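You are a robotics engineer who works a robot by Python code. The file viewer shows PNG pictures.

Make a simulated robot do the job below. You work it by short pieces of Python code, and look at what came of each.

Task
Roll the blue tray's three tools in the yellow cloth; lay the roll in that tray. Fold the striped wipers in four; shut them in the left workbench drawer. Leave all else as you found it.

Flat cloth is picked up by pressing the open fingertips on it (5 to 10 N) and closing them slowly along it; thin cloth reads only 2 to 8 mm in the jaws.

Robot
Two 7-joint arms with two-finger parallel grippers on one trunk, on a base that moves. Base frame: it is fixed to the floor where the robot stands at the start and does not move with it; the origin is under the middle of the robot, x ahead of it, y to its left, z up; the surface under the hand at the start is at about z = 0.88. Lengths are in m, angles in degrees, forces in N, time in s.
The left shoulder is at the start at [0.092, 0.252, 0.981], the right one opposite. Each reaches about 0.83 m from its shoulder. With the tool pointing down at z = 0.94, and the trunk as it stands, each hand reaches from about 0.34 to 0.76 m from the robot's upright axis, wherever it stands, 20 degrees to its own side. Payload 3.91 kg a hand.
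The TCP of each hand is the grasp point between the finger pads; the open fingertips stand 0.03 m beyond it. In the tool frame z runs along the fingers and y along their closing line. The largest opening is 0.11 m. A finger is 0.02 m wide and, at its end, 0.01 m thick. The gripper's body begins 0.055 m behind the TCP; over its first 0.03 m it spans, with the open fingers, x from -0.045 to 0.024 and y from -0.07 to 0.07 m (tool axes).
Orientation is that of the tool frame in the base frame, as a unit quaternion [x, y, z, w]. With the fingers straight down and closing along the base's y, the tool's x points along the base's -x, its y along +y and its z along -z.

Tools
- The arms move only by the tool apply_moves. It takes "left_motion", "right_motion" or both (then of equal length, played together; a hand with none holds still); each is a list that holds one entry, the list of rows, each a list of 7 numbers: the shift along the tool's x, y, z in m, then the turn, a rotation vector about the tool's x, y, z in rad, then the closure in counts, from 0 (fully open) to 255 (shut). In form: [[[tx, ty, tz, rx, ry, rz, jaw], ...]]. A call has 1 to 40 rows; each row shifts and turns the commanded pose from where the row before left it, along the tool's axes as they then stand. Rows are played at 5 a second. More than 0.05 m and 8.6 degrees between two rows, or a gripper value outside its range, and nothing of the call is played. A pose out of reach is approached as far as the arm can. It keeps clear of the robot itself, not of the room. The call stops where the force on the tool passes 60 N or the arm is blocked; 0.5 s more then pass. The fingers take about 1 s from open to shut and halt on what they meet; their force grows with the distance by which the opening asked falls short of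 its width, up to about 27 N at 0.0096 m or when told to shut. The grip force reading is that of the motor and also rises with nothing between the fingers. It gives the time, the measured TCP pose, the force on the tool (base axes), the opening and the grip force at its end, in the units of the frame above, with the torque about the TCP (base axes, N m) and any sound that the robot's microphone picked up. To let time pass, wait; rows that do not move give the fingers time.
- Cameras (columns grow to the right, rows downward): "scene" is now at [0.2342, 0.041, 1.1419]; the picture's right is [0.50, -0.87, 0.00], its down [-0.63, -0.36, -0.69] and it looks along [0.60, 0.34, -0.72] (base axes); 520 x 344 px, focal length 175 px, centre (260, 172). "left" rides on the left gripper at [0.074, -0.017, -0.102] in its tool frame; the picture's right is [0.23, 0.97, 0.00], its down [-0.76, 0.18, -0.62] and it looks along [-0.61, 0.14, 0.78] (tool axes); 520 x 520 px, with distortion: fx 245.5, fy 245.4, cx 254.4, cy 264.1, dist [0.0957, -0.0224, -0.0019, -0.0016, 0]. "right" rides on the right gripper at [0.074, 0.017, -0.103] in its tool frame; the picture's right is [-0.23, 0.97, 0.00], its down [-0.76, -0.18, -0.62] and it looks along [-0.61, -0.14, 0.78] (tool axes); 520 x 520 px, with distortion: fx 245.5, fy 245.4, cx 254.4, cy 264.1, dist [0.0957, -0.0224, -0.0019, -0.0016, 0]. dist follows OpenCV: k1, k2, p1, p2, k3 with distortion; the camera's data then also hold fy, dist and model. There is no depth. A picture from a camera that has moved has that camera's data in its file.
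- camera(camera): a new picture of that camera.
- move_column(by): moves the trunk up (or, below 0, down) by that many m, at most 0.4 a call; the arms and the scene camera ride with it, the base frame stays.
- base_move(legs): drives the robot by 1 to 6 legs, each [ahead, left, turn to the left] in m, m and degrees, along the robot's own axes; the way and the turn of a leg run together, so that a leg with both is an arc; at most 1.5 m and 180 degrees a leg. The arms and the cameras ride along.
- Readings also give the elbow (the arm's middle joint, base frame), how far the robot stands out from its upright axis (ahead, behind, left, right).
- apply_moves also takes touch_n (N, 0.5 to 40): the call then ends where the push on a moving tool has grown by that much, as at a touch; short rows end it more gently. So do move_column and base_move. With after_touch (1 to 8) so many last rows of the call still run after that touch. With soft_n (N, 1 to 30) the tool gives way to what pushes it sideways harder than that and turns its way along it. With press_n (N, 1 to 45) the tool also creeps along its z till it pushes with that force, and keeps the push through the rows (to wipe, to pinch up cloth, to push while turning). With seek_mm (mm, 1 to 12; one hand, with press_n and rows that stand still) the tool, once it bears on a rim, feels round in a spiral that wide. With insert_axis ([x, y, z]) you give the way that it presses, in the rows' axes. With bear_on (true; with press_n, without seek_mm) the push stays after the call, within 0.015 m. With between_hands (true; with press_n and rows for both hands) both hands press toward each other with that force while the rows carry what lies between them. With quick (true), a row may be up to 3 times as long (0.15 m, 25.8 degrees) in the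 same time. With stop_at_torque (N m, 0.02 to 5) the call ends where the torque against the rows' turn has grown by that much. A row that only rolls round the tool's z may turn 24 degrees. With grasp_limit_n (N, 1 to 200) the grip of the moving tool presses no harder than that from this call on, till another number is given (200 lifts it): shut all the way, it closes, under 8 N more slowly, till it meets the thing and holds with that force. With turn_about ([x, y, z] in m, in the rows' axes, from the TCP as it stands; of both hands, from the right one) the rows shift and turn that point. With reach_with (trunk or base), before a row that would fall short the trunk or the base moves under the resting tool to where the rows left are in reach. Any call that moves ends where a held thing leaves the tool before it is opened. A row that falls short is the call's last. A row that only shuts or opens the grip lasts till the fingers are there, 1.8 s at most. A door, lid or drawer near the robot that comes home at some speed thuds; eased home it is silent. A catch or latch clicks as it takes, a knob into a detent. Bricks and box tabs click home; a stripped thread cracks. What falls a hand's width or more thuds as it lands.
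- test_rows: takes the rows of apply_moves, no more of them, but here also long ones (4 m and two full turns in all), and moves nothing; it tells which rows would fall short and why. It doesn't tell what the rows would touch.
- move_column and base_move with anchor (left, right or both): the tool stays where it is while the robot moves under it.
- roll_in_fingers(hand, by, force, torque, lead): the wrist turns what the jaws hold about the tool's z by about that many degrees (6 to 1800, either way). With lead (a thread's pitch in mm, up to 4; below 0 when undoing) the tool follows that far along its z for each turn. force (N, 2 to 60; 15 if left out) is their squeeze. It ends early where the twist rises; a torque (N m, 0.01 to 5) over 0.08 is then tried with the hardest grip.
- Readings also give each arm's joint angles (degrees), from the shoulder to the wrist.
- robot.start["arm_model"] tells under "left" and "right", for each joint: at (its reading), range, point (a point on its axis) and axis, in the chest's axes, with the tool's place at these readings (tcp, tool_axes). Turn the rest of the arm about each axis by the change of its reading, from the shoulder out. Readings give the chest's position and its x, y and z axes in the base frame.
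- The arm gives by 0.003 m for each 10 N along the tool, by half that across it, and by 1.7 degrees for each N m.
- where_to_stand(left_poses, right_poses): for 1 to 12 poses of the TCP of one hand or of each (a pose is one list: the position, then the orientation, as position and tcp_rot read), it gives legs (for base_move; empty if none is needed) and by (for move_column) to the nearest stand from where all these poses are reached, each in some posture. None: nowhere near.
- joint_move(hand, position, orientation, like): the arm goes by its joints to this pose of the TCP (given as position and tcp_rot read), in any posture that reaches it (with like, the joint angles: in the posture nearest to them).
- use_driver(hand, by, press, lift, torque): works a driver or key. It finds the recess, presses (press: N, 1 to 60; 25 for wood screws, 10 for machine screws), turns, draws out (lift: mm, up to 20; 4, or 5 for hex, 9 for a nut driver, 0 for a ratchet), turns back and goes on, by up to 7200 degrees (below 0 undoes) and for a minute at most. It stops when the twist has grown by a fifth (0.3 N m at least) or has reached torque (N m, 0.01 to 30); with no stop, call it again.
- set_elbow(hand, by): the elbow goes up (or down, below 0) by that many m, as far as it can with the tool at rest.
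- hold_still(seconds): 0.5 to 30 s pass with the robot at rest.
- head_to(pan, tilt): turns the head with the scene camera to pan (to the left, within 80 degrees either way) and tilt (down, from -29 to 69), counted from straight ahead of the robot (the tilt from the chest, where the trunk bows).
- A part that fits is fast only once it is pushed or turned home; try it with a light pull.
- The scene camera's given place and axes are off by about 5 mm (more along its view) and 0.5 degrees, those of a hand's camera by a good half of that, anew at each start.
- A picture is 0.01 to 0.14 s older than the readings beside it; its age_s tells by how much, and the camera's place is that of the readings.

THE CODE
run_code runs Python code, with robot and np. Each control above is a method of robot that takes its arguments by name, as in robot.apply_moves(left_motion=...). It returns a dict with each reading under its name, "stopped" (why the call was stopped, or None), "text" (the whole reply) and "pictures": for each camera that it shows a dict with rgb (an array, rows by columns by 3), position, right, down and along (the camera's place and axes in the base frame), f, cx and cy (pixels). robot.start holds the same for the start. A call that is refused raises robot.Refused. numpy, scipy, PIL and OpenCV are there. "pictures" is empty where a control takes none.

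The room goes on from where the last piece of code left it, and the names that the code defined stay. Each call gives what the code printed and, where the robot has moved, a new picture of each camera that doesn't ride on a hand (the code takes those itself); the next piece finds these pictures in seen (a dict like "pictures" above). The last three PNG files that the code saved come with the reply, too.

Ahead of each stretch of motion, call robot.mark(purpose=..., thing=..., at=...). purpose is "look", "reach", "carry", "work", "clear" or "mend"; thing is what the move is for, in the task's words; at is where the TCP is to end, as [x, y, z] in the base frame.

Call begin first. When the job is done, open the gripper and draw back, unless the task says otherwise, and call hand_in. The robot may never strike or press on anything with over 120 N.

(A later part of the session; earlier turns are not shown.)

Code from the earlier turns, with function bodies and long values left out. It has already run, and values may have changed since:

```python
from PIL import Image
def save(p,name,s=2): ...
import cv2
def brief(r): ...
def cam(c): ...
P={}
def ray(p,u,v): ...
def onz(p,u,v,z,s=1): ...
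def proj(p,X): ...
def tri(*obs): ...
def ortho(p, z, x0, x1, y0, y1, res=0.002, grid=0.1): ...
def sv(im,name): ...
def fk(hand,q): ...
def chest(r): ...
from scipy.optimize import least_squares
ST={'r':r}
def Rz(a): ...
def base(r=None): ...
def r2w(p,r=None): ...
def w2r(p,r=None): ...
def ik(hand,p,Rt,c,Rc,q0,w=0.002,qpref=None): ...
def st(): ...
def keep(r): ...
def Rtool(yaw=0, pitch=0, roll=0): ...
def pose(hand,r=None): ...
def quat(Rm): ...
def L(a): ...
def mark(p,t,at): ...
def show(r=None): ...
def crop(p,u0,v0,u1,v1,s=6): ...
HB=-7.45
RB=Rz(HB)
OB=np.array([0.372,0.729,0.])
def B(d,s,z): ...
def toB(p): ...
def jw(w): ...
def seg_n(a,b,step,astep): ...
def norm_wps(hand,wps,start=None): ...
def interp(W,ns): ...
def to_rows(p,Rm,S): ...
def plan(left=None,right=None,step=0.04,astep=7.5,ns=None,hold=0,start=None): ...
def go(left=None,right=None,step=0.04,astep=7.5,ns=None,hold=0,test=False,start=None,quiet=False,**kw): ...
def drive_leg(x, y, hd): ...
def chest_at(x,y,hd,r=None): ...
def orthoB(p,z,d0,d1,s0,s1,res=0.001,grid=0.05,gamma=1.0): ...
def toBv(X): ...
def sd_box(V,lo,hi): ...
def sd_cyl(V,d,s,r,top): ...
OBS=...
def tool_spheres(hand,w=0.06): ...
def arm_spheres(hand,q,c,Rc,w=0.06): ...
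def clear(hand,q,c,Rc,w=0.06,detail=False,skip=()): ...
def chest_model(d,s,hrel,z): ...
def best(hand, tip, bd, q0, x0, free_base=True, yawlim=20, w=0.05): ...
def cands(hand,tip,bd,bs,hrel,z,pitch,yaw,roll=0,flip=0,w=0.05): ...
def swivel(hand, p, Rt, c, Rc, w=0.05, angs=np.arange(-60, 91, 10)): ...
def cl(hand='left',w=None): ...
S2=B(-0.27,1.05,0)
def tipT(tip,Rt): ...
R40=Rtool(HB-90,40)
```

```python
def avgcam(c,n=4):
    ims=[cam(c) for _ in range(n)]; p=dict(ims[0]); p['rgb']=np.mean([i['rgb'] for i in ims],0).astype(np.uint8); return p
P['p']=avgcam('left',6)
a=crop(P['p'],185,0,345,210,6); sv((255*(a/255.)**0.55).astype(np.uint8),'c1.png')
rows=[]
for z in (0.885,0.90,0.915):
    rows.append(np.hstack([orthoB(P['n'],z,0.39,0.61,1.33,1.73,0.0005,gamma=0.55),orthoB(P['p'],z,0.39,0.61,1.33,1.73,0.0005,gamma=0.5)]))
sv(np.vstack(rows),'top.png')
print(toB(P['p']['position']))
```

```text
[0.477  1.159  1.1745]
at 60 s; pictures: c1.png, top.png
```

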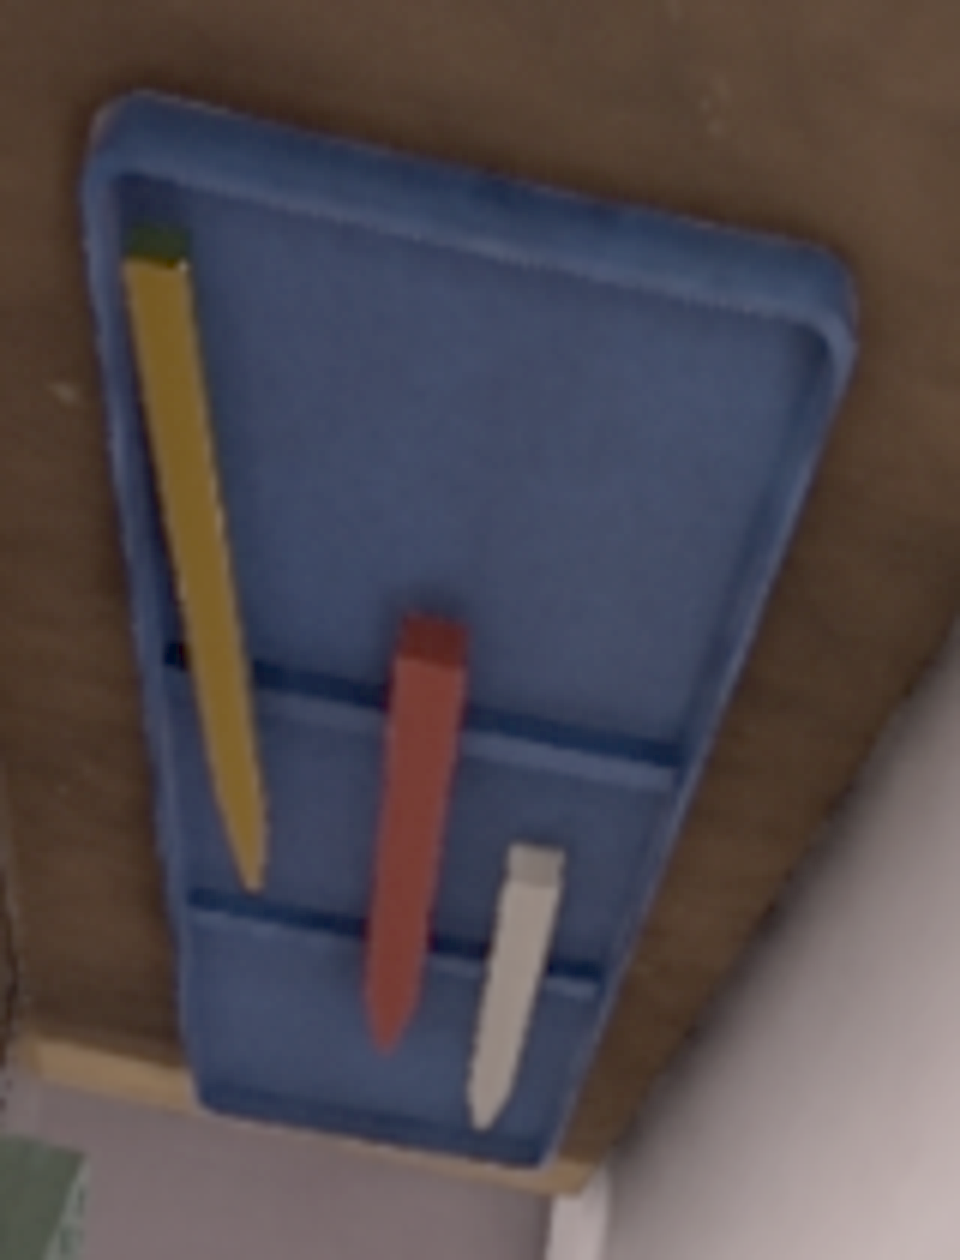

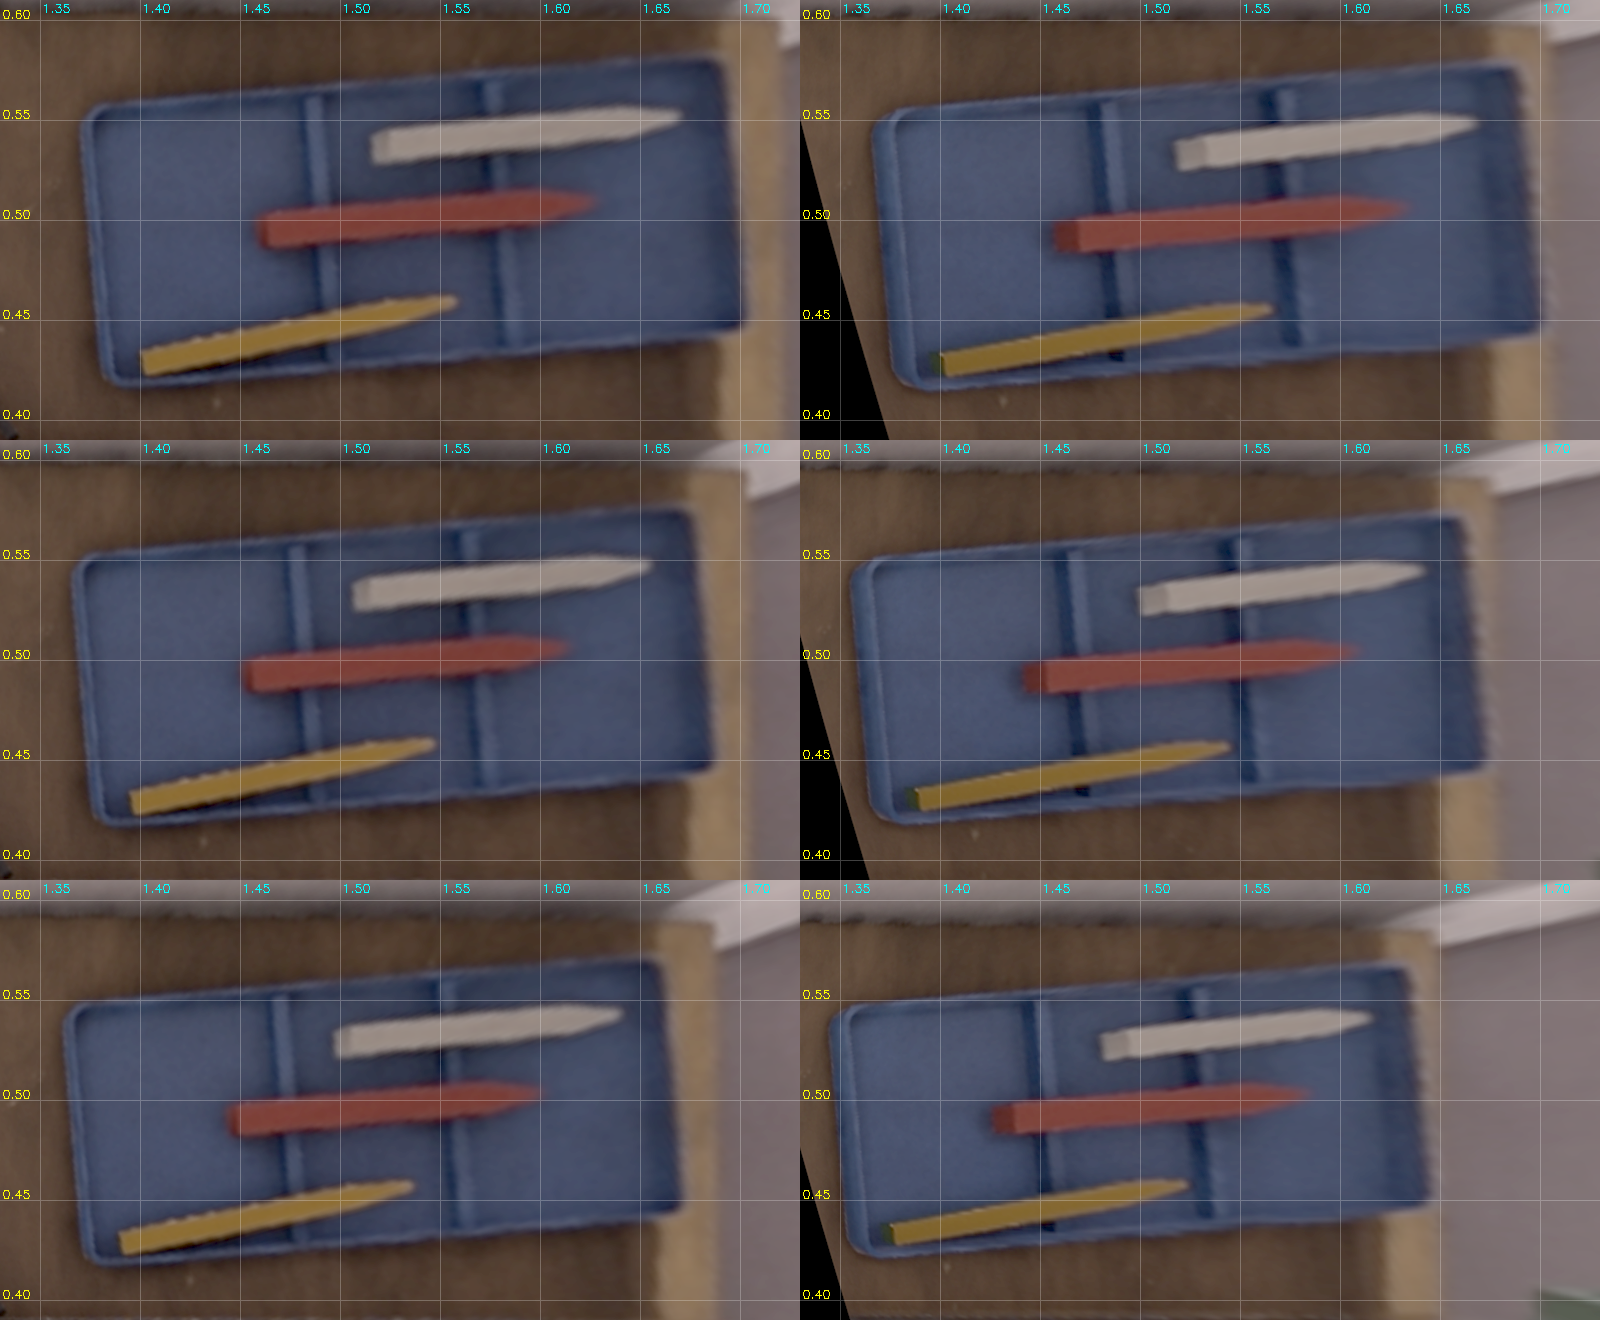

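```python
for pit,yaw in ((40,0),(42,-3),(44,-3)):
    o_=cands('left',B(0.497,1.405,0.89),-0.268,1.049,-86.3,1.24,pit,yaw,0,0)
    print([(int(a),round(float(m),3),w[0],round(float(e[2]),2)) for a,m,w,j,e,D in o_[5:12]])
o_=cands('left',B(0.495,1.30,1.12),-0.268,1.049,-86.3,1.24,40,0,0,0); print([(int(a),e.round(3)) for a,m,w,j,e,D in o_[2:11]])
```

```text
[(-10, -0.012, 'oil', 1.12), (0, 0.005, 'oil', 1.14), (10, 0.011, 'oven', 1.17), (20, 0.011, 'oven', 1.19), (30, 0.009, 'oven', 1.21), (40, 0.006, 'oven', 1.23), (50, 0.003, 'oven', 1.24)]
[(-10, -0.013, 'oil', 1.12), (0, 0.003, 'oil', 1.14), (10, 0.018, 'oven', 1.16), (20, 0.017, 'oven', 1.18), (30, 0.015, 'oven', 1.2), (40, 0.013, 'oven', 1.22), (50, 0.01, 'oven', 1.24)]
[(-10, -0.018, 'oil', 1.12), (0, -0.002, 'oil', 1.14), (10, 0.016, 'oil', 1.16), (20, 0.021, 'oven', 1.18), (30, 0.019, 'oven', 1.2), (40, 0.016, 'oven', 1.22), (50, 0.013, 'oven', 1.23)]
[(-40, array([0.295, 0.973, 1.144])), (-30, array([0.296, 0.954, 1.17 ])), (-20, array([0.296, 0.94 , 1.2  ])), (-10, array([0.294, 0.931, 1.231])), (0, array([0.291, 0.927, 1.264])), (10, array([0.288, 0.93 , 1.296])), (20, array([0.283, 0.937, 1.327])), (30, array([0.277, 0.95 , 1.357])), (40, array([0.271, 0.968, 1.383]))]
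at 60 s; pictures: none, as the robot has not moved
```

```python
keep(robot.set_elbow(hand='left',by=0.11)); cl()
R43=Rtool(HB-93,43)
go(left=[(tipT(B(0.497,1.35,0.98),R43),R43,jw(0.05))],step=0.025); cl()
P['r']=avgcam('left'); save(P['r'],'left.png')
```

```text
TCP [0.4946 1.2808 1.1433] elb [0.2845 0.933  1.31  ] base [-0.2676  1.0492  0.    ] -86.3 {'oven': (0.055, 16), 'wall': (0.048, 4)}
t 63.4 stop: None | base [-0.0294, -0.2766, -93.8] chest [-0.0321, -0.2813, 1.2406] head [70.0, 40.1]
  left [0.6928, -0.6536, 1.0013] [0.716, 0.595, -0.28, 0.234] F [0.5, 0.3, 0.1] w 0.0502 g 0.1 q [80.4, 103.5, -93.2, 73.5, 145.4, -40.0, -66.4] elb [0.5509, -0.2921, 1.2532]
  right [-0.1333, -0.6518, 1.0199] [0.594, 0.797, 0.062, -0.085] F [-0.1, 0.3, 0.0] w 0.11 g 0.0 q [94.0, 24.2, -84.2, 105.1, -87.2, 100.1, -118.7] elb [-0.4132, -0.5899, 1.188]
  >> left joints allow a turn about the tool's z of: [110.0, -250.0]
  TCP [0.4974 1.3293 1.0013] elb [0.3098 0.9893 1.2532] base [-0.2676  1.0492  0.    ] -86.3 {'oven': (0.034, 0), 'wall': (0.042, 11), 'plug': (0.052, 13)}
at 63 s; pictures: scene, left.png
```

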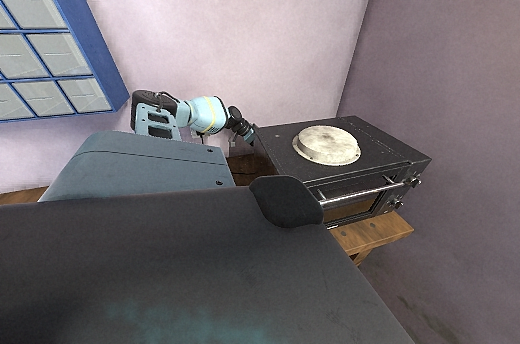

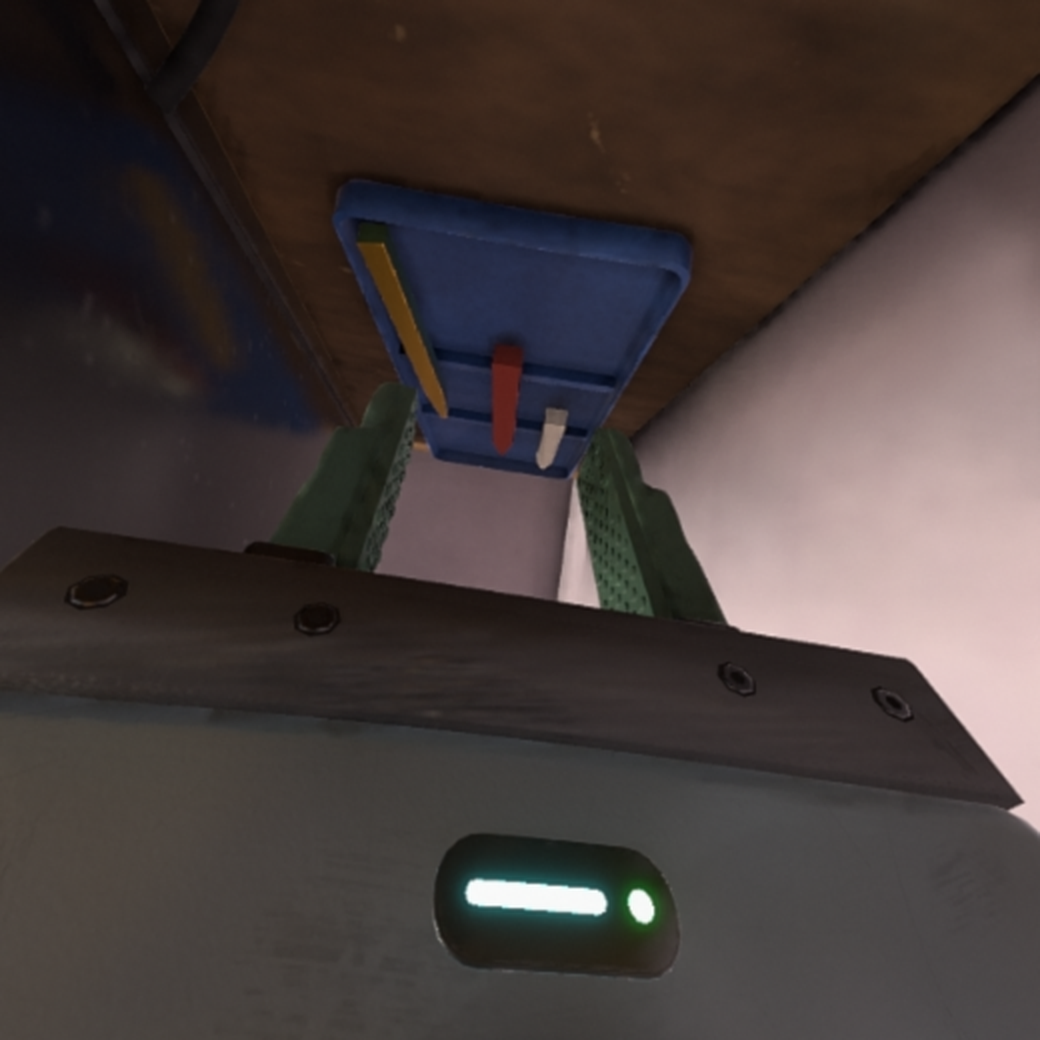

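```python
def tipcorners(hand,r=None):
    r=r or ST['r']; p,Rt=pose(hand,r); w=r[hand+'_gripper_width']
    return np.array([p+Rt@np.array([x,sg*w/2,0.03]) for sg in (-1,1) for x in (-0.01,0.01)])
def overlay(p,pts,s=2,col=(255,0,0)):
    im=np.array(Image.fromarray(p['rgb']).resize((p['rgb'].shape[1]*s,p['rgb'].shape[0]*s),Image.BICUBIC))
    for uv in proj(p,pts): cv2.circle(im,tuple(int(round((x+.5)*s-.5)) for x in uv),3,col,1)
    return im
im=overlay(P['r'],tipcorners('left'),5); sv((255*(im[400:1400,750:1800]/255.)**0.6).astype(np.uint8),'c1.png')
rows=[]
for z in (0.875,0.885,0.895):
    rows.append(np.hstack([orthoB(P[k],z,0.39,0.59,1.33,1.56,0.00045,gamma=0.55) for k in 'npr']))
sv(np.vstack(rows),'top.png')
```

```text
at 63 s; pictures: c1.png, top.png
```

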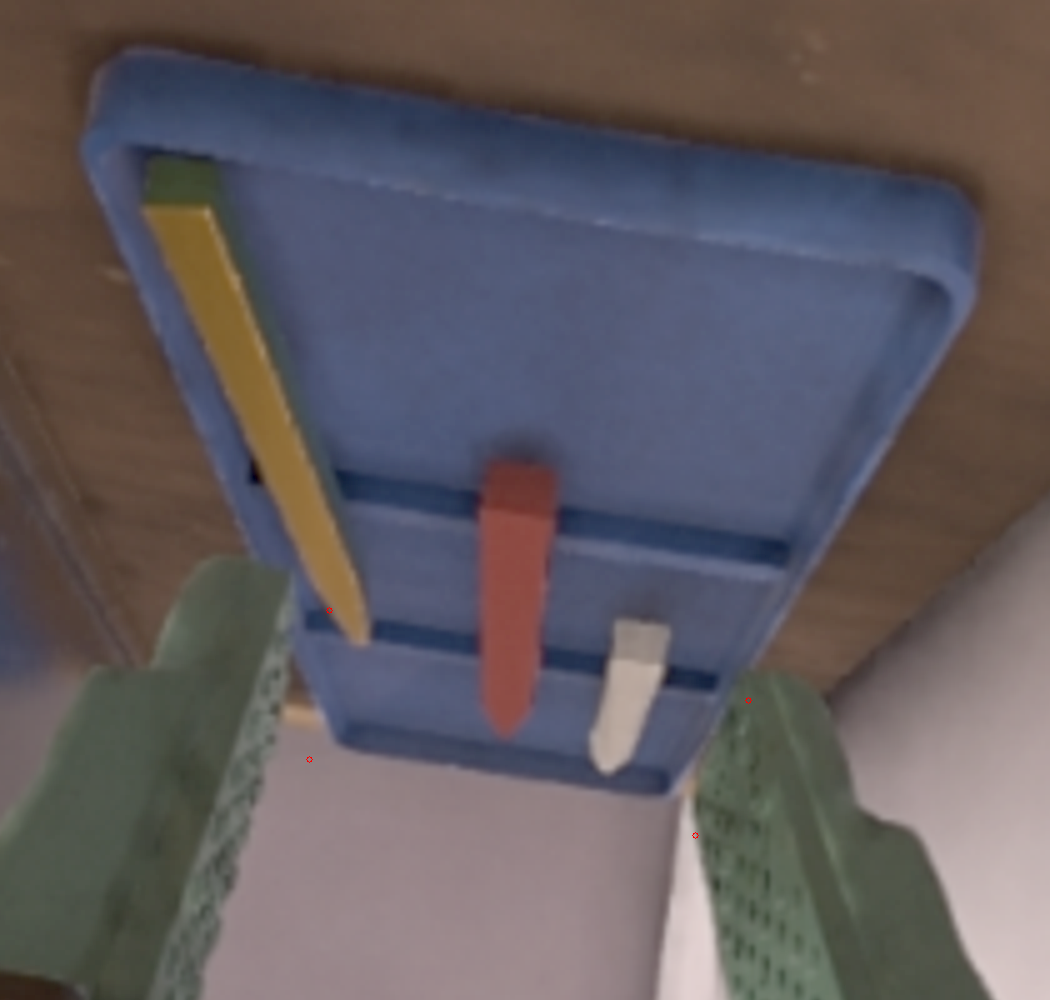

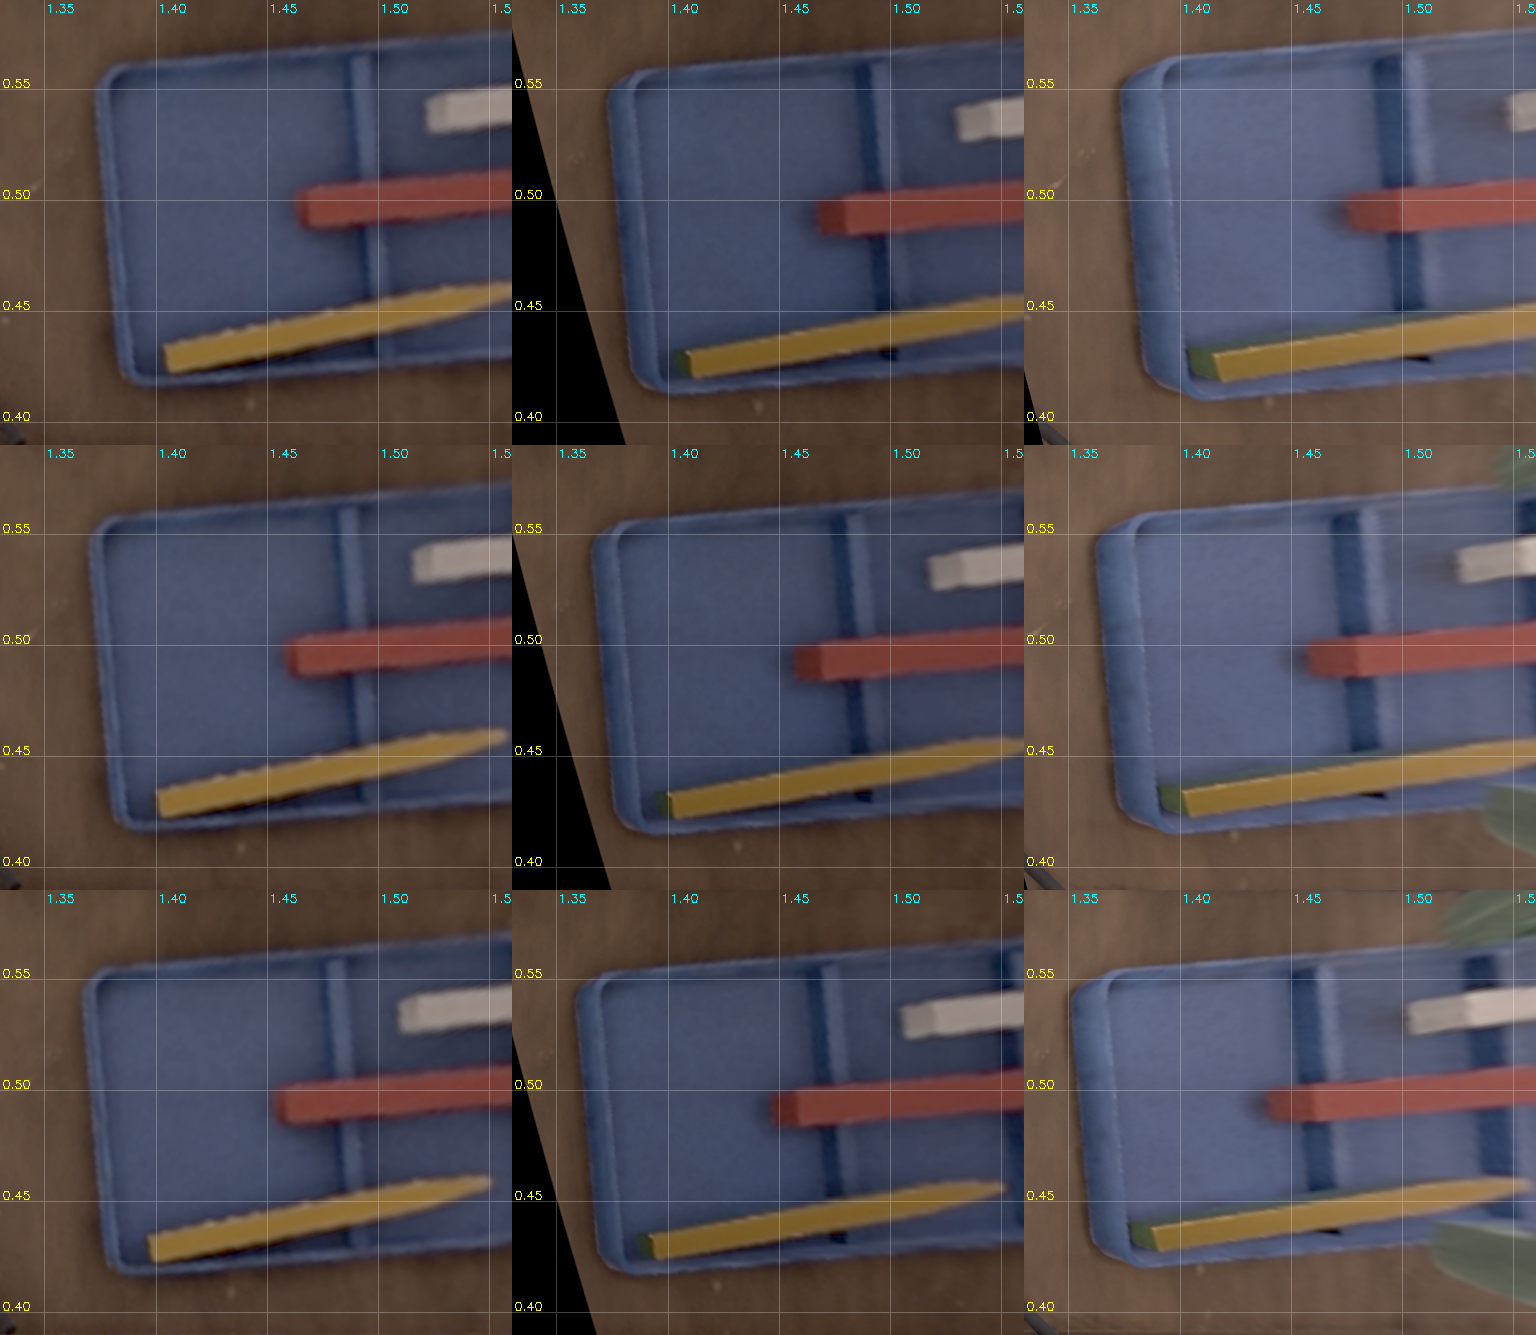

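```python
mark('reach','blue tray',tipT(B(0.496,1.404,0.885),R43))
go(left=[(tipT(B(0.496,1.402,0.912),R43),R43)],step=0.02); cl()
go(left=[(tipT(B(0.496,1.404,0.875),R43),R43)],step=0.004,touch_n=2.5); cl()
p,Rt=pose('left'); print('tip',toB(p+0.03*Rt[:,2]))
P['s']=avgcam('left'); a=P['s']['rgb']; sv(np.array(Image.fromarray((255*(a/255.)**0.6).astype(np.uint8)).resize((1040,1040),Image.BICUBIC)),'left.png')
```

```text
t 64.8 stop: None | base [-0.0294, -0.2766, -93.8] chest [-0.0321, -0.2811, 1.2406] head [70.0, 40.1]
  left [0.6864, -0.7058, 0.9343] [0.715, 0.594, -0.284, 0.236] F [0.4, 0.1, 0.1] w 0.0502 g 0.1 q [79.4, 90.4, -101.2, 61.6, 159.5, -35.5, -77.2] elb [0.5489, -0.3592, 1.22]
  right [-0.1332, -0.6516, 1.0199] [0.594, 0.797, 0.062, -0.085] F [-0.1, 0.2, 0.0] w 0.11 g 0.0 q [94.0, 24.2, -84.2, 105.1, -87.2, 100.1, -118.7] elb [-0.4132, -0.5899, 1.188]
  >> left joints allow a turn about the tool's z of: [90.0, -240.0]
  TCP [0.4978 1.3819 0.9343] elb [0.3165 1.0561 1.22  ] base [-0.2676  1.0492  0.    ] -86.3 {'oven': (0.027, 19), 'wall': (0.041, 11), 'oil': (0.059, 21), 'bench': (0.051, 14), 'tray': (0.034, 18)}
t 66.9 stop: stopped in row 8 (left hand): the force on the tool changed by as much as was asked; the commanded pose now lies on the row's line, as far along as the tool got | base [-0.0294, -0.2766, -93.8] chest [-0.0322, -0.2814, 1.2406] head [70.0, 40.1]
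  left [0.6846, -0.7071, 0.9119] [0.715, 0.596, -0.281, 0.233] F [0.0, -1.6, 0.7] w 0.05 g 0.1 q [68.4, 87.9, -93.8, 59.1, 164.6, -34.7, -81.4] elb [0.547, -0.3701, 1.21]
  right [-0.1334, -0.6517, 1.0197] [0.594, 0.797, 0.062, -0.085] F [0.1, 0.2, -0.1] w 0.11 g 0.2 q [93.9, 24.2, -84.2, 105.1, -87.2, 100.1, -118.7] elb [-0.4132, -0.5899, 1.188]
  >> left joints allow a turn about the tool's z of: [90.0, -250.0]
  >> stopped in row 8 (left hand): the force on the tool changed by as much as was asked; the commanded pose now lies on the row's line, as far along as the tool got
  !! left off by [-0.0009  0.0002  0.015 ]
  TCP [0.4962 1.3834 0.9119] elb [0.316  1.0671 1.21  ] base [-0.2676  1.0492  0.    ] -86.3 {'oven': (0.023, 19), 'wall': (0.043, 11), 'oil': (0.056, 21), 'bench': (0.029, 14), 'tray': (0.011, 18)}
tip [0.4951 1.4038 0.8899]
at 67 s; pictures: scene, left.png
```

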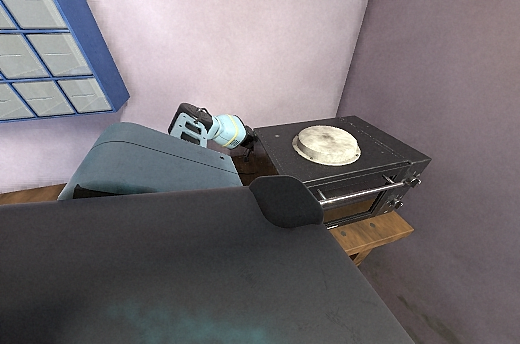

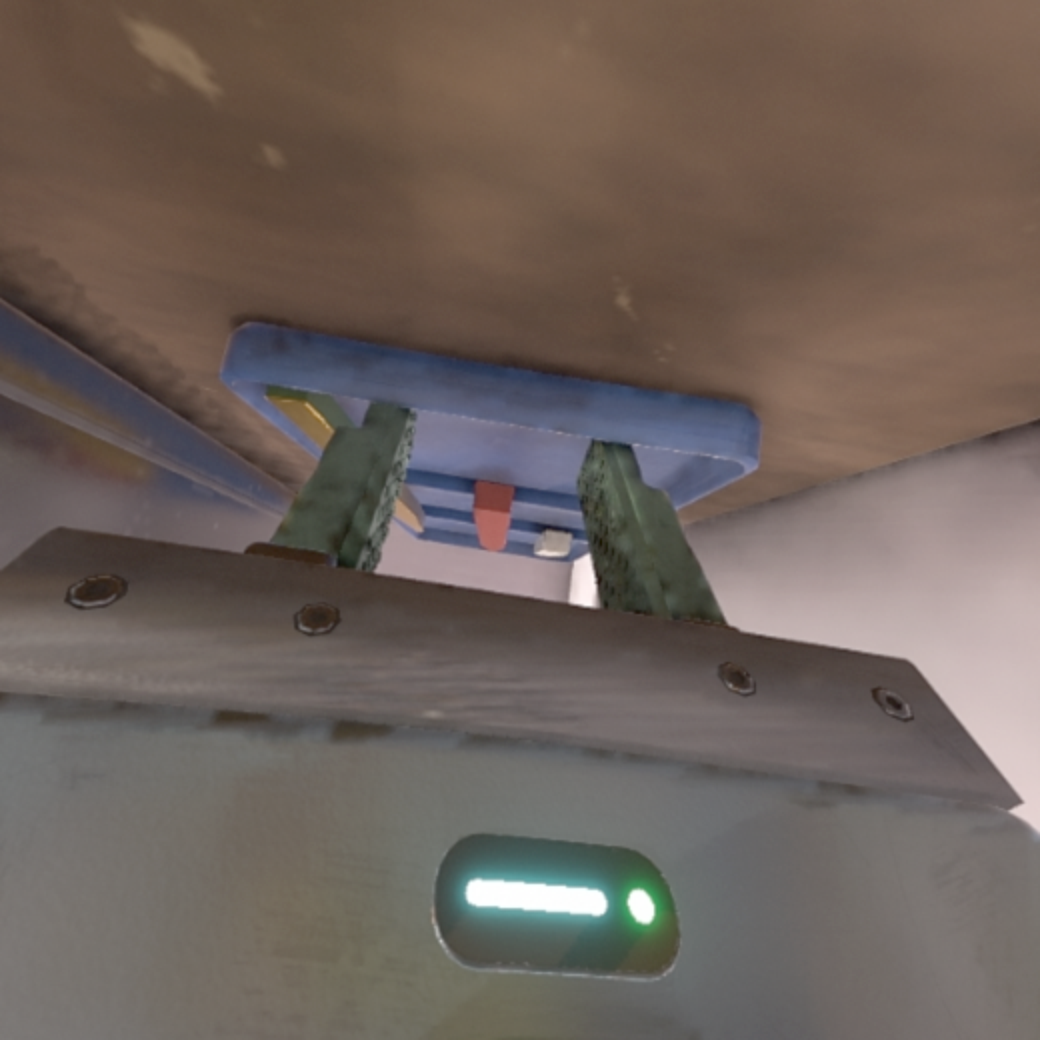

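```python
def J8(u,v): return (P['j'],220*8+u,70*8+v,8)
for n,a,b in [('arc top',J8(475,303),(P['d'],262,662,3)),('neck',J8(515,372),(P['d'],318,680,3)),('handle top end',J8(562,373),(P['d'],363,645,3)),('handle low',J8(562,412),(P['d'],385,685,3))]:
    X,e=tri(a,b); print(n,toB(X),e)
print('handle q',toB(tri((P['q'],610,517,3),(P['d'],363,645,3),J8(562,373))[0]), 'lever',toB(tri((P['q'],598,502,3),(P['d'],348,632,3))[0]))
print('plug',toB(tri((P['q'],600,392,3),J8(468,213))[0]),'plate',toB(tri((P['q'],565,365,3),J8(420,168))[0]),toB(tri((P['q'],632,408,3),J8(497,255))[0]))
for u,v in [(616,483),(650,503),(700,519),(760,522)]: print('cord',toB(onz(P['q'],u,v,.88,3)))
print('tin',toB(onz(P['cr'],112,533,.915,2)),toB(onz(P['d'],497,653,.915,3)))
```

```text
arc top [0.4101 0.9624 1.033 ] [0.0136, 0.0136]
neck [0.3889 0.9874 0.9836] [0.0053, 0.0053]
handle top end [0.4029 1.043  0.9717] [0.002, 0.002]
handle low [0.3545 1.0193 0.9538] [0.0076, 0.0076]
handle q [0.4073 1.0464 0.9675] lever [0.4008 1.039  0.9973]
plug [0.6073 1.0576 1.0548] plate [0.6302 1.0157 1.094 ] [0.6204 1.1001 1.0106]
cord [0.6072 1.0484 0.88  ]
cord [0.5341 1.1    0.88  ]
cord [0.4701 1.173  0.88  ]
cord [0.4362 1.2635 0.88  ]
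tin [0.307  1.1341 0.915 ] [0.3047 1.1231 0.915 ]
at 67 s; pictures: none, as the robot has not moved
```

```python
OBS['oil']=lambda V:sd_box(V,(0.34,0.94,0.5),(0.43,1.055,1.005)); OBS['spout']=lambda V:sd_box(V,(0.33,0.865,0.5),(0.42,0.99,1.08))
OBS['plug']=lambda V:sd_box(V,(0.585,1.03,0.88),(0.7,1.085,1.09))
def cornT(c_,Rt): return np.array(c_)-0.03*Rt[:,2]-0.01*Rt[:,0]
p,Rt=pose('left'); c0=toB(p+0.03*Rt[:,2]+0.01*Rt[:,0]); print(c0)
zc=c0[2]-0.0005
Ra=Rtool(HB-91,36); Rb_=Rtool(HB-90,28)
mark('work','blue tray',cornT(B(0.49,1.27,zc),Rb_))
go(left=[(cornT(B(0.494,1.34,zc),Ra),Ra),(cornT(B(0.49,1.27,zc),Rb_),Rb_)],step=0.006,touch_n=10); cl()
def gs(p,name,g=0.7,s=2):
    a=p['rgb']; sv(np.array(Image.fromarray((255*(a/255.)**g).astype(np.uint8)).resize((a.shape[1]*s,a.shape[0]*s),Image.BICUBIC)),name)
P['t']=avgcam('left'); gs(P['t'],'left.png')
```

```text
[0.4954 1.3965 0.8831]
t 72.1 stop: None | base [-0.0294, -0.2766, -93.8] chest [-0.0326, -0.2818, 1.2399] head [70.0, 40.1]
  left [0.6939, -0.5879, 0.9153] [0.727, 0.643, -0.181, 0.16] F [-1.2, -2.7, 3.2] w 0.0503 g 0.5 q [55.6, 102.9, -88.2, 75.8, 149.2, -32.8, -65.6] elb [0.55, -0.3079, 1.2689]
  right [-0.1336, -0.6518, 1.0197] [0.594, 0.797, 0.062, -0.085] F [0.2, 0.7, -0.3] w 0.11 g 0.0 q [94.1, 24.2, -84.1, 105.2, -87.1, 100.2, -118.6] elb [-0.4142, -0.59, 1.1872]
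  >> left joints allow a turn about the tool's z of: [110.0, -240.0]
  TCP [0.4899 1.264  0.9153] elb [0.3109 1.0051 1.2689] base [-0.2676  1.0492  0.    ] -86.3 {'oven': (0.026, 0), 'wall': (0.053, 4), 'oil': (0.06, 14), 'bench': (0.036, 18)}
at 72 s; pictures: scene, left.png
```

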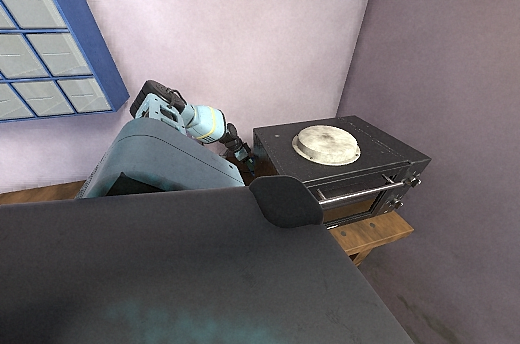

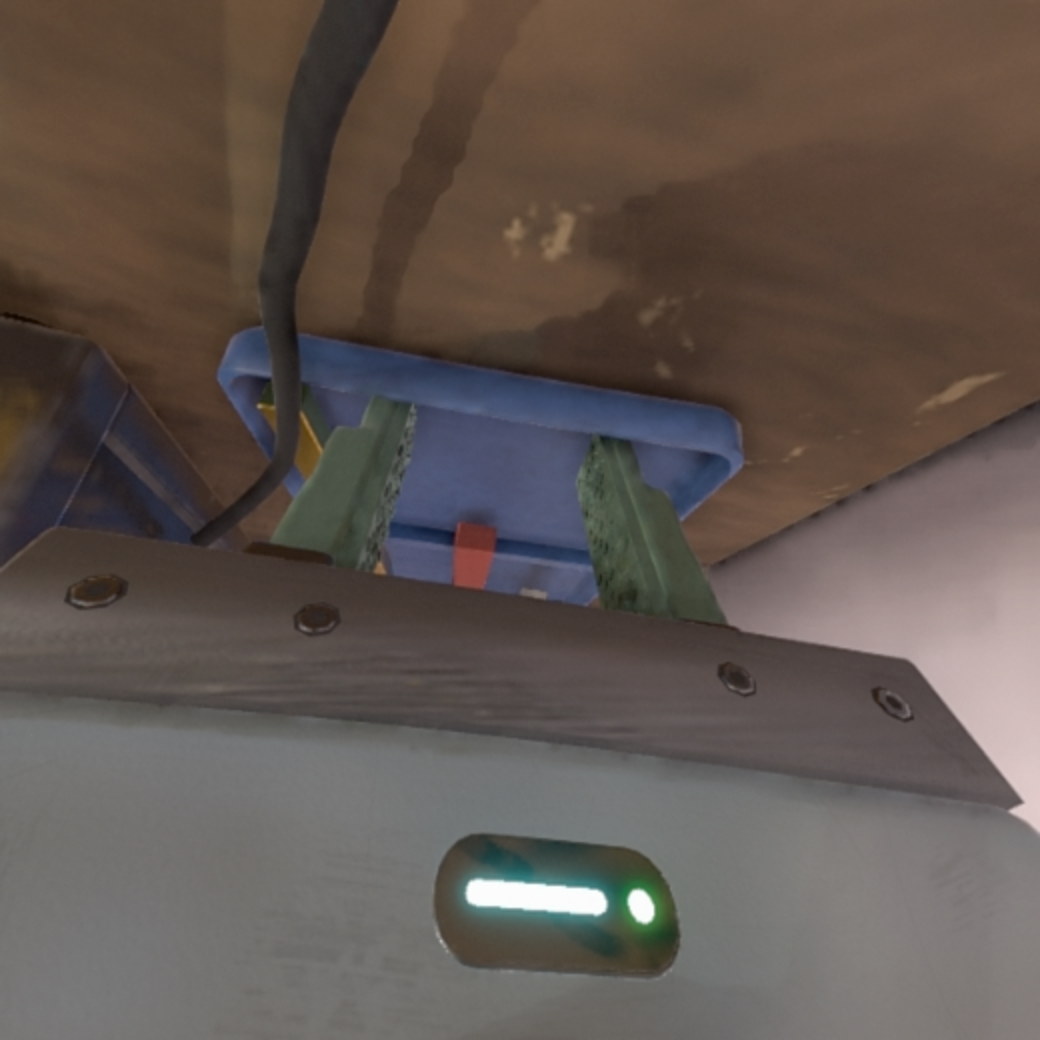

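```python
X,e=tri((P['n'],434,105,2),(P['r'],165,100,2),(P['t'],197,540,2)); print('root',toB(X),e)
def curve_rays(p,pts,s,n=200):
    pts=np.array(pts,float); t=np.linspace(0,len(pts)-1,n); uv=np.stack([np.interp(t,np.arange(len(pts)),pts[:,i]) for i in (0,1)],1)
    return [ray(p,(u+.5)/s-.5,(v+.5)/s-.5) for u,v in uv]
cq=curve_rays(P['q'],[(603,405),(607,440),(616,483),(650,503),(700,519),(760,522),(790,520)],3)
def meet(o,d,rays):
    b=None
    for o2,d2 in rays:
        A=np.stack([d,-d2],1); t=np.linalg.lstsq(A,o2-o,rcond=None)[0]; e=np.linalg.norm(o+d*t[0]-o2-d2*t[1])
        if b is None or e<b[0]: b=(e,o+d*t[0])
    return b
for u,v in [(282,465),(286,400),(277,290),(300,200),(320,90),(362,0)]:
    o,d=ray(P['t'],u/2,v/2); e,X=meet(o,d,cq); print((u,v),toB(X),round(e,4))
cj=curve_rays(P['cr'],[(35,608),(70,608),(120,612),(180,621)],2)
for o,d in cj[::60]:
    e,X=meet(o,d,cq); print('cr',toB(X),round(e,4))
```

```text
root [0.3959 1.3294 0.9152] [0.0004, 0.0013, 0.001]
(282, 465) [0.5026 1.0596 1.0167] 0.0003
(286, 400) [0.4252 1.2787 0.887 ] 0.0001
(277, 290) [0.5129 1.0628 1.0553] 0.0002
(300, 200) [0.441  1.2152 0.89  ] 0.0008
(320, 90) [0.4472 1.1975 0.8917] 0.0007
(362, 0) [0.4528 1.1885 0.8887] 0.0008
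cr [0.331  1.1689 0.9938] 0.0
cr [0.3626 1.1816 0.9643] 0.0001
cr [0.3955 1.1727 0.9405] 0.0
cr [0.4443 1.1586 0.9104] 0.0004
at 72 s; pictures: none, as the robot has not moved
```

```python
Rc_=Rtool(HB-90,22)
mark('work','blue tray',cornT(B(0.488,1.22,zc),Rc_))
go(left=[(cornT(B(0.488,1.22,zc+0.0003),Rc_),Rc_)],step=0.006,touch_n=5); cl()
P['u']=avgcam('left'); gs(P['u'],'left.png')
```

```text
t 74.8 stop: stopped in row 8 (left hand): the force on the tool changed by as much as was asked; the commanded pose now lies on the row's line, as far along as the tool got | base [-0.0294, -0.2765, -93.8] chest [-0.0325, -0.2814, 1.2399] head [70.0, 40.1]
  left [0.6984, -0.5425, 0.9147] [0.738, 0.647, -0.143, 0.127] F [0.0, 1.3, 3.0] w 0.0502 g 0.0 q [52.9, 106.6, -89.3, 78.7, 146.3, -34.1, -64.1] elb [0.5481, -0.2947, 1.2871]
  right [-0.1334, -0.6514, 1.02] [0.594, 0.797, 0.062, -0.084] F [0.1, 0.5, -0.2] w 0.11 g 0.0 q [94.1, 24.2, -84.1, 105.2, -87.1, 100.2, -118.6] elb [-0.4131, -0.5899, 1.187]
  >> left joints allow a turn about the tool's z of: [120.0, -240.0]
  >> stopped in row 8 (left hand): the force on the tool changed by as much as was asked; the commanded pose now lies on the row's line, as far along as the tool got
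  TCP [0.4885 1.2184 0.9147] elb [0.3073 0.9922 1.2871] base [-0.2676  1.0491  0.    ] -86.3 {'oven': (0.036, 0), 'wall': (0.055, 10), 'oil': (0.028, 14), 'bench': (0.036, 16)}
at 75 s; pictures: scene, left.png
```

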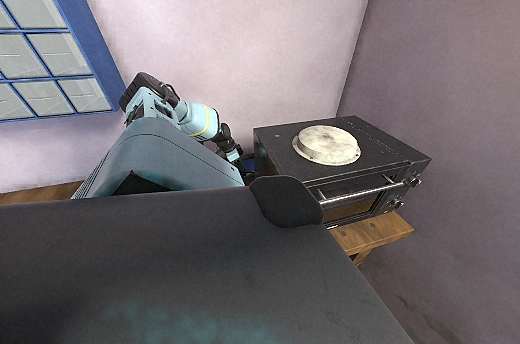

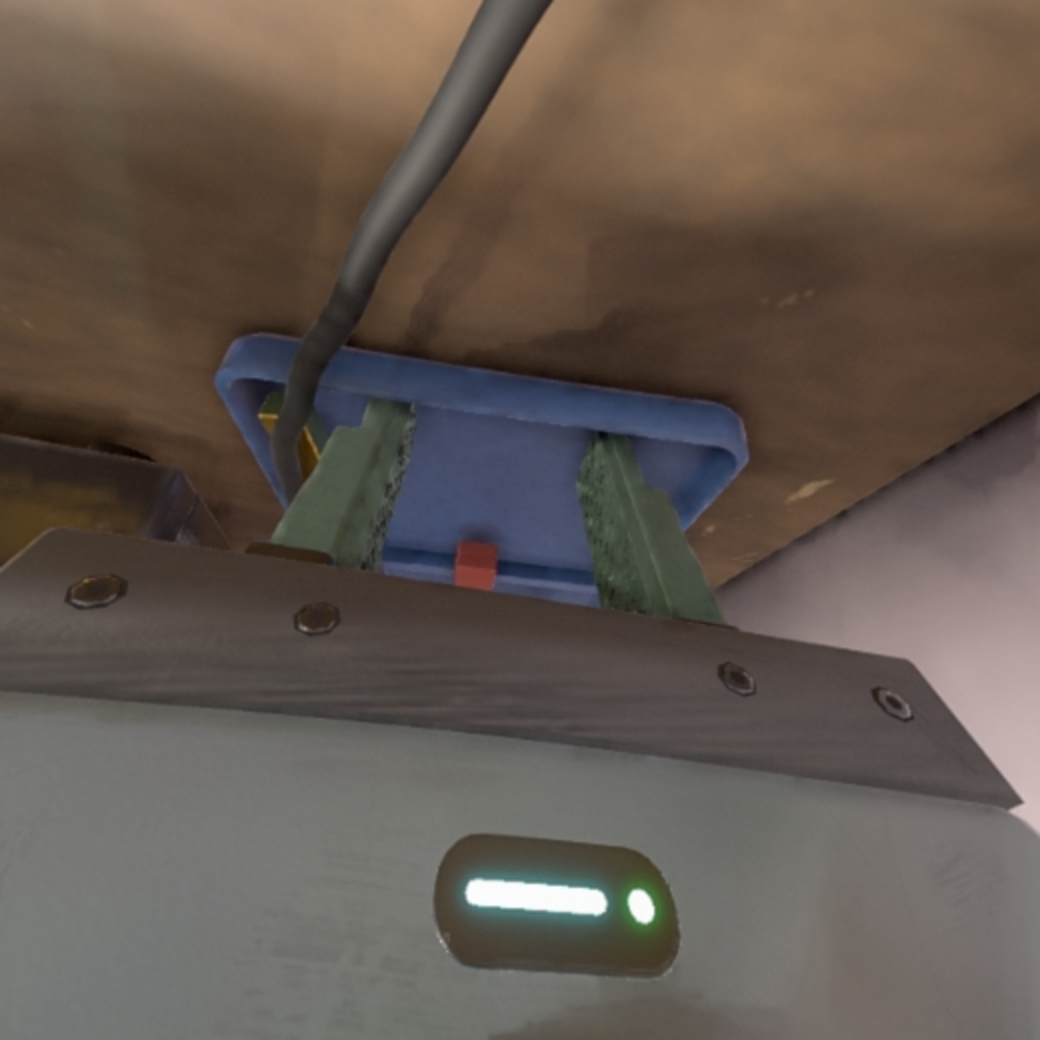

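```python
def polyrays(p,pts,s): return curve_rays(p,pts,s,300)
cu=[(295,490),(288,440),(305,370),(345,305),(385,220),(450,120),(517,0)]
ct=[(197,540),(245,505),(282,465),(286,400),(277,290),(300,200),(320,90),(362,0)]
cn=[(434,105),(470,90),(500,55),(525,0)]
ccr=[(35,608),(70,608),(120,612),(180,621)]
cqq=[(607,440),(616,483),(650,503),(700,519),(760,522),(790,520)]
cd=[(262,570),(280,610),(303,637),(350,632),(400,622),(440,610)]
views=[(P['u'],cu,2),(P['t'],ct,2),(P['n'],cn,2),(P['cr'],ccr,2),(P['q'],cqq,3),(P['d'],cd,3)]
ss=np.array([1.33,1.30,1.27,1.23,1.19,1.15,1.11,1.07,1.055])
from scipy.interpolate import CubicSpline
def curve(x):
    t=np.linspace(0,8,160); f=CubicSpline(np.arange(9),np.stack([x[:9],ss,x[9:]],1)); V=f(t); V[:,1]*=-1; return OB+V@RB.T
def res(x):
    C=curve(x); out=[]
    for p,pts,s in views:
        for u,v in pts:
            o,d=ray(p,u/s,v/s); W=C-o; dd=np.linalg.norm(W-np.outer(W@d,d),axis=1); out.append(dd.min()*(1 if s==2 else 0.5))
    out+=[x[0]-0.396,x[9]-0.915]; out+=list(0.05*np.diff(x[:9],2))+list(0.05*np.diff(x[9:],2))
    return np.array(out)
x0=np.r_[[0.396,0.41,0.425,0.44,0.455,0.48,0.51,0.55,0.59],[0.915,0.905,0.9,0.9,0.9,0.9,0.9,0.92,0.96]]
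s=least_squares(res,x0,diff_step=1e-3); print(np.stack([s.x[:9],ss,s.x[9:]],1)); print(np.round(s.fun[:36],4))
```

```text
[[0.3957 1.33   0.9152]
 [0.4241 1.3    0.8938]
 [0.4291 1.27   0.894 ]
 [0.4321 1.23   0.9054]
 [0.4481 1.19   0.889 ]
 [0.4608 1.15   0.9013]
 [0.4925 1.11   0.9037]
 [0.5496 1.07   0.8953]
 [0.5944 1.055  1.0004]]
[ 0.0008  0.0034  0.006   0.0039  0.0012  0.0013  0.0007  0.0009  0.0006
  0.001   0.0005  0.0044  0.0037  0.0019  0.004   0.0005  0.0014  0.0005
  0.0011  0.003   0.0021  0.0015  0.0011  0.0015  0.0042  0.0006  0.0002
  0.0048  0.0048  0.0044  0.0017  0.006   0.0022  0.0022  0.0004 -0.0003]
at 75 s; pictures: none, as the robot has not moved
```

```python
R38=Rtool(HB-90,38)
mark('reach','red tool',tipT(B(0.495,1.33,0.99),R38))
go(left=[(cornT(B(0.49,1.235,0.92),Rc_),Rc_),(tipT(B(0.497,1.32,1.0),R38),R38,jw(0.04))],step=0.025,astep=4); cl()
P['v']=avgcam('left'); gs(P['v'],'left.png')
sv(np.vstack([orthoB(P['v'],z,0.38,0.62,1.15,1.6,0.0004,gamma=0.55) for z in (0.89,)]),'top.png')
```

```text
t 76.6 stop: None | base [-0.0294, -0.2766, -93.8] chest [-0.0323, -0.2819, 1.2396] head [70.0, 40.1]
  left [0.6963, -0.6267, 1.0232] [0.713, 0.621, -0.246, 0.212] F [0.2, 0.1, 0.2] w 0.0401 g 0.1 q [62.9, 108.8, -79.5, 78.0, 145.7, -40.2, -61.1] elb [0.5459, -0.2802, 1.291]
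  right [-0.1333, -0.6517, 1.0199] [0.594, 0.797, 0.062, -0.085] F [-0.2, 0.7, 0.1] w 0.11 g 0.0 q [94.1, 24.2, -84.1, 105.3, -87.1, 100.2, -118.5] elb [-0.414, -0.59, 1.1868]
  >> left joints allow a turn about the tool's z of: [120.0, -240.0]
  TCP [0.4973 1.3022 1.0232] elb [0.3033 0.9781 1.291 ] base [-0.2676  1.0492  0.    ] -86.3 {'oven': (0.034, 0), 'wall': (0.045, 11)}
at 77 s; pictures: scene, left.png, top.png
```

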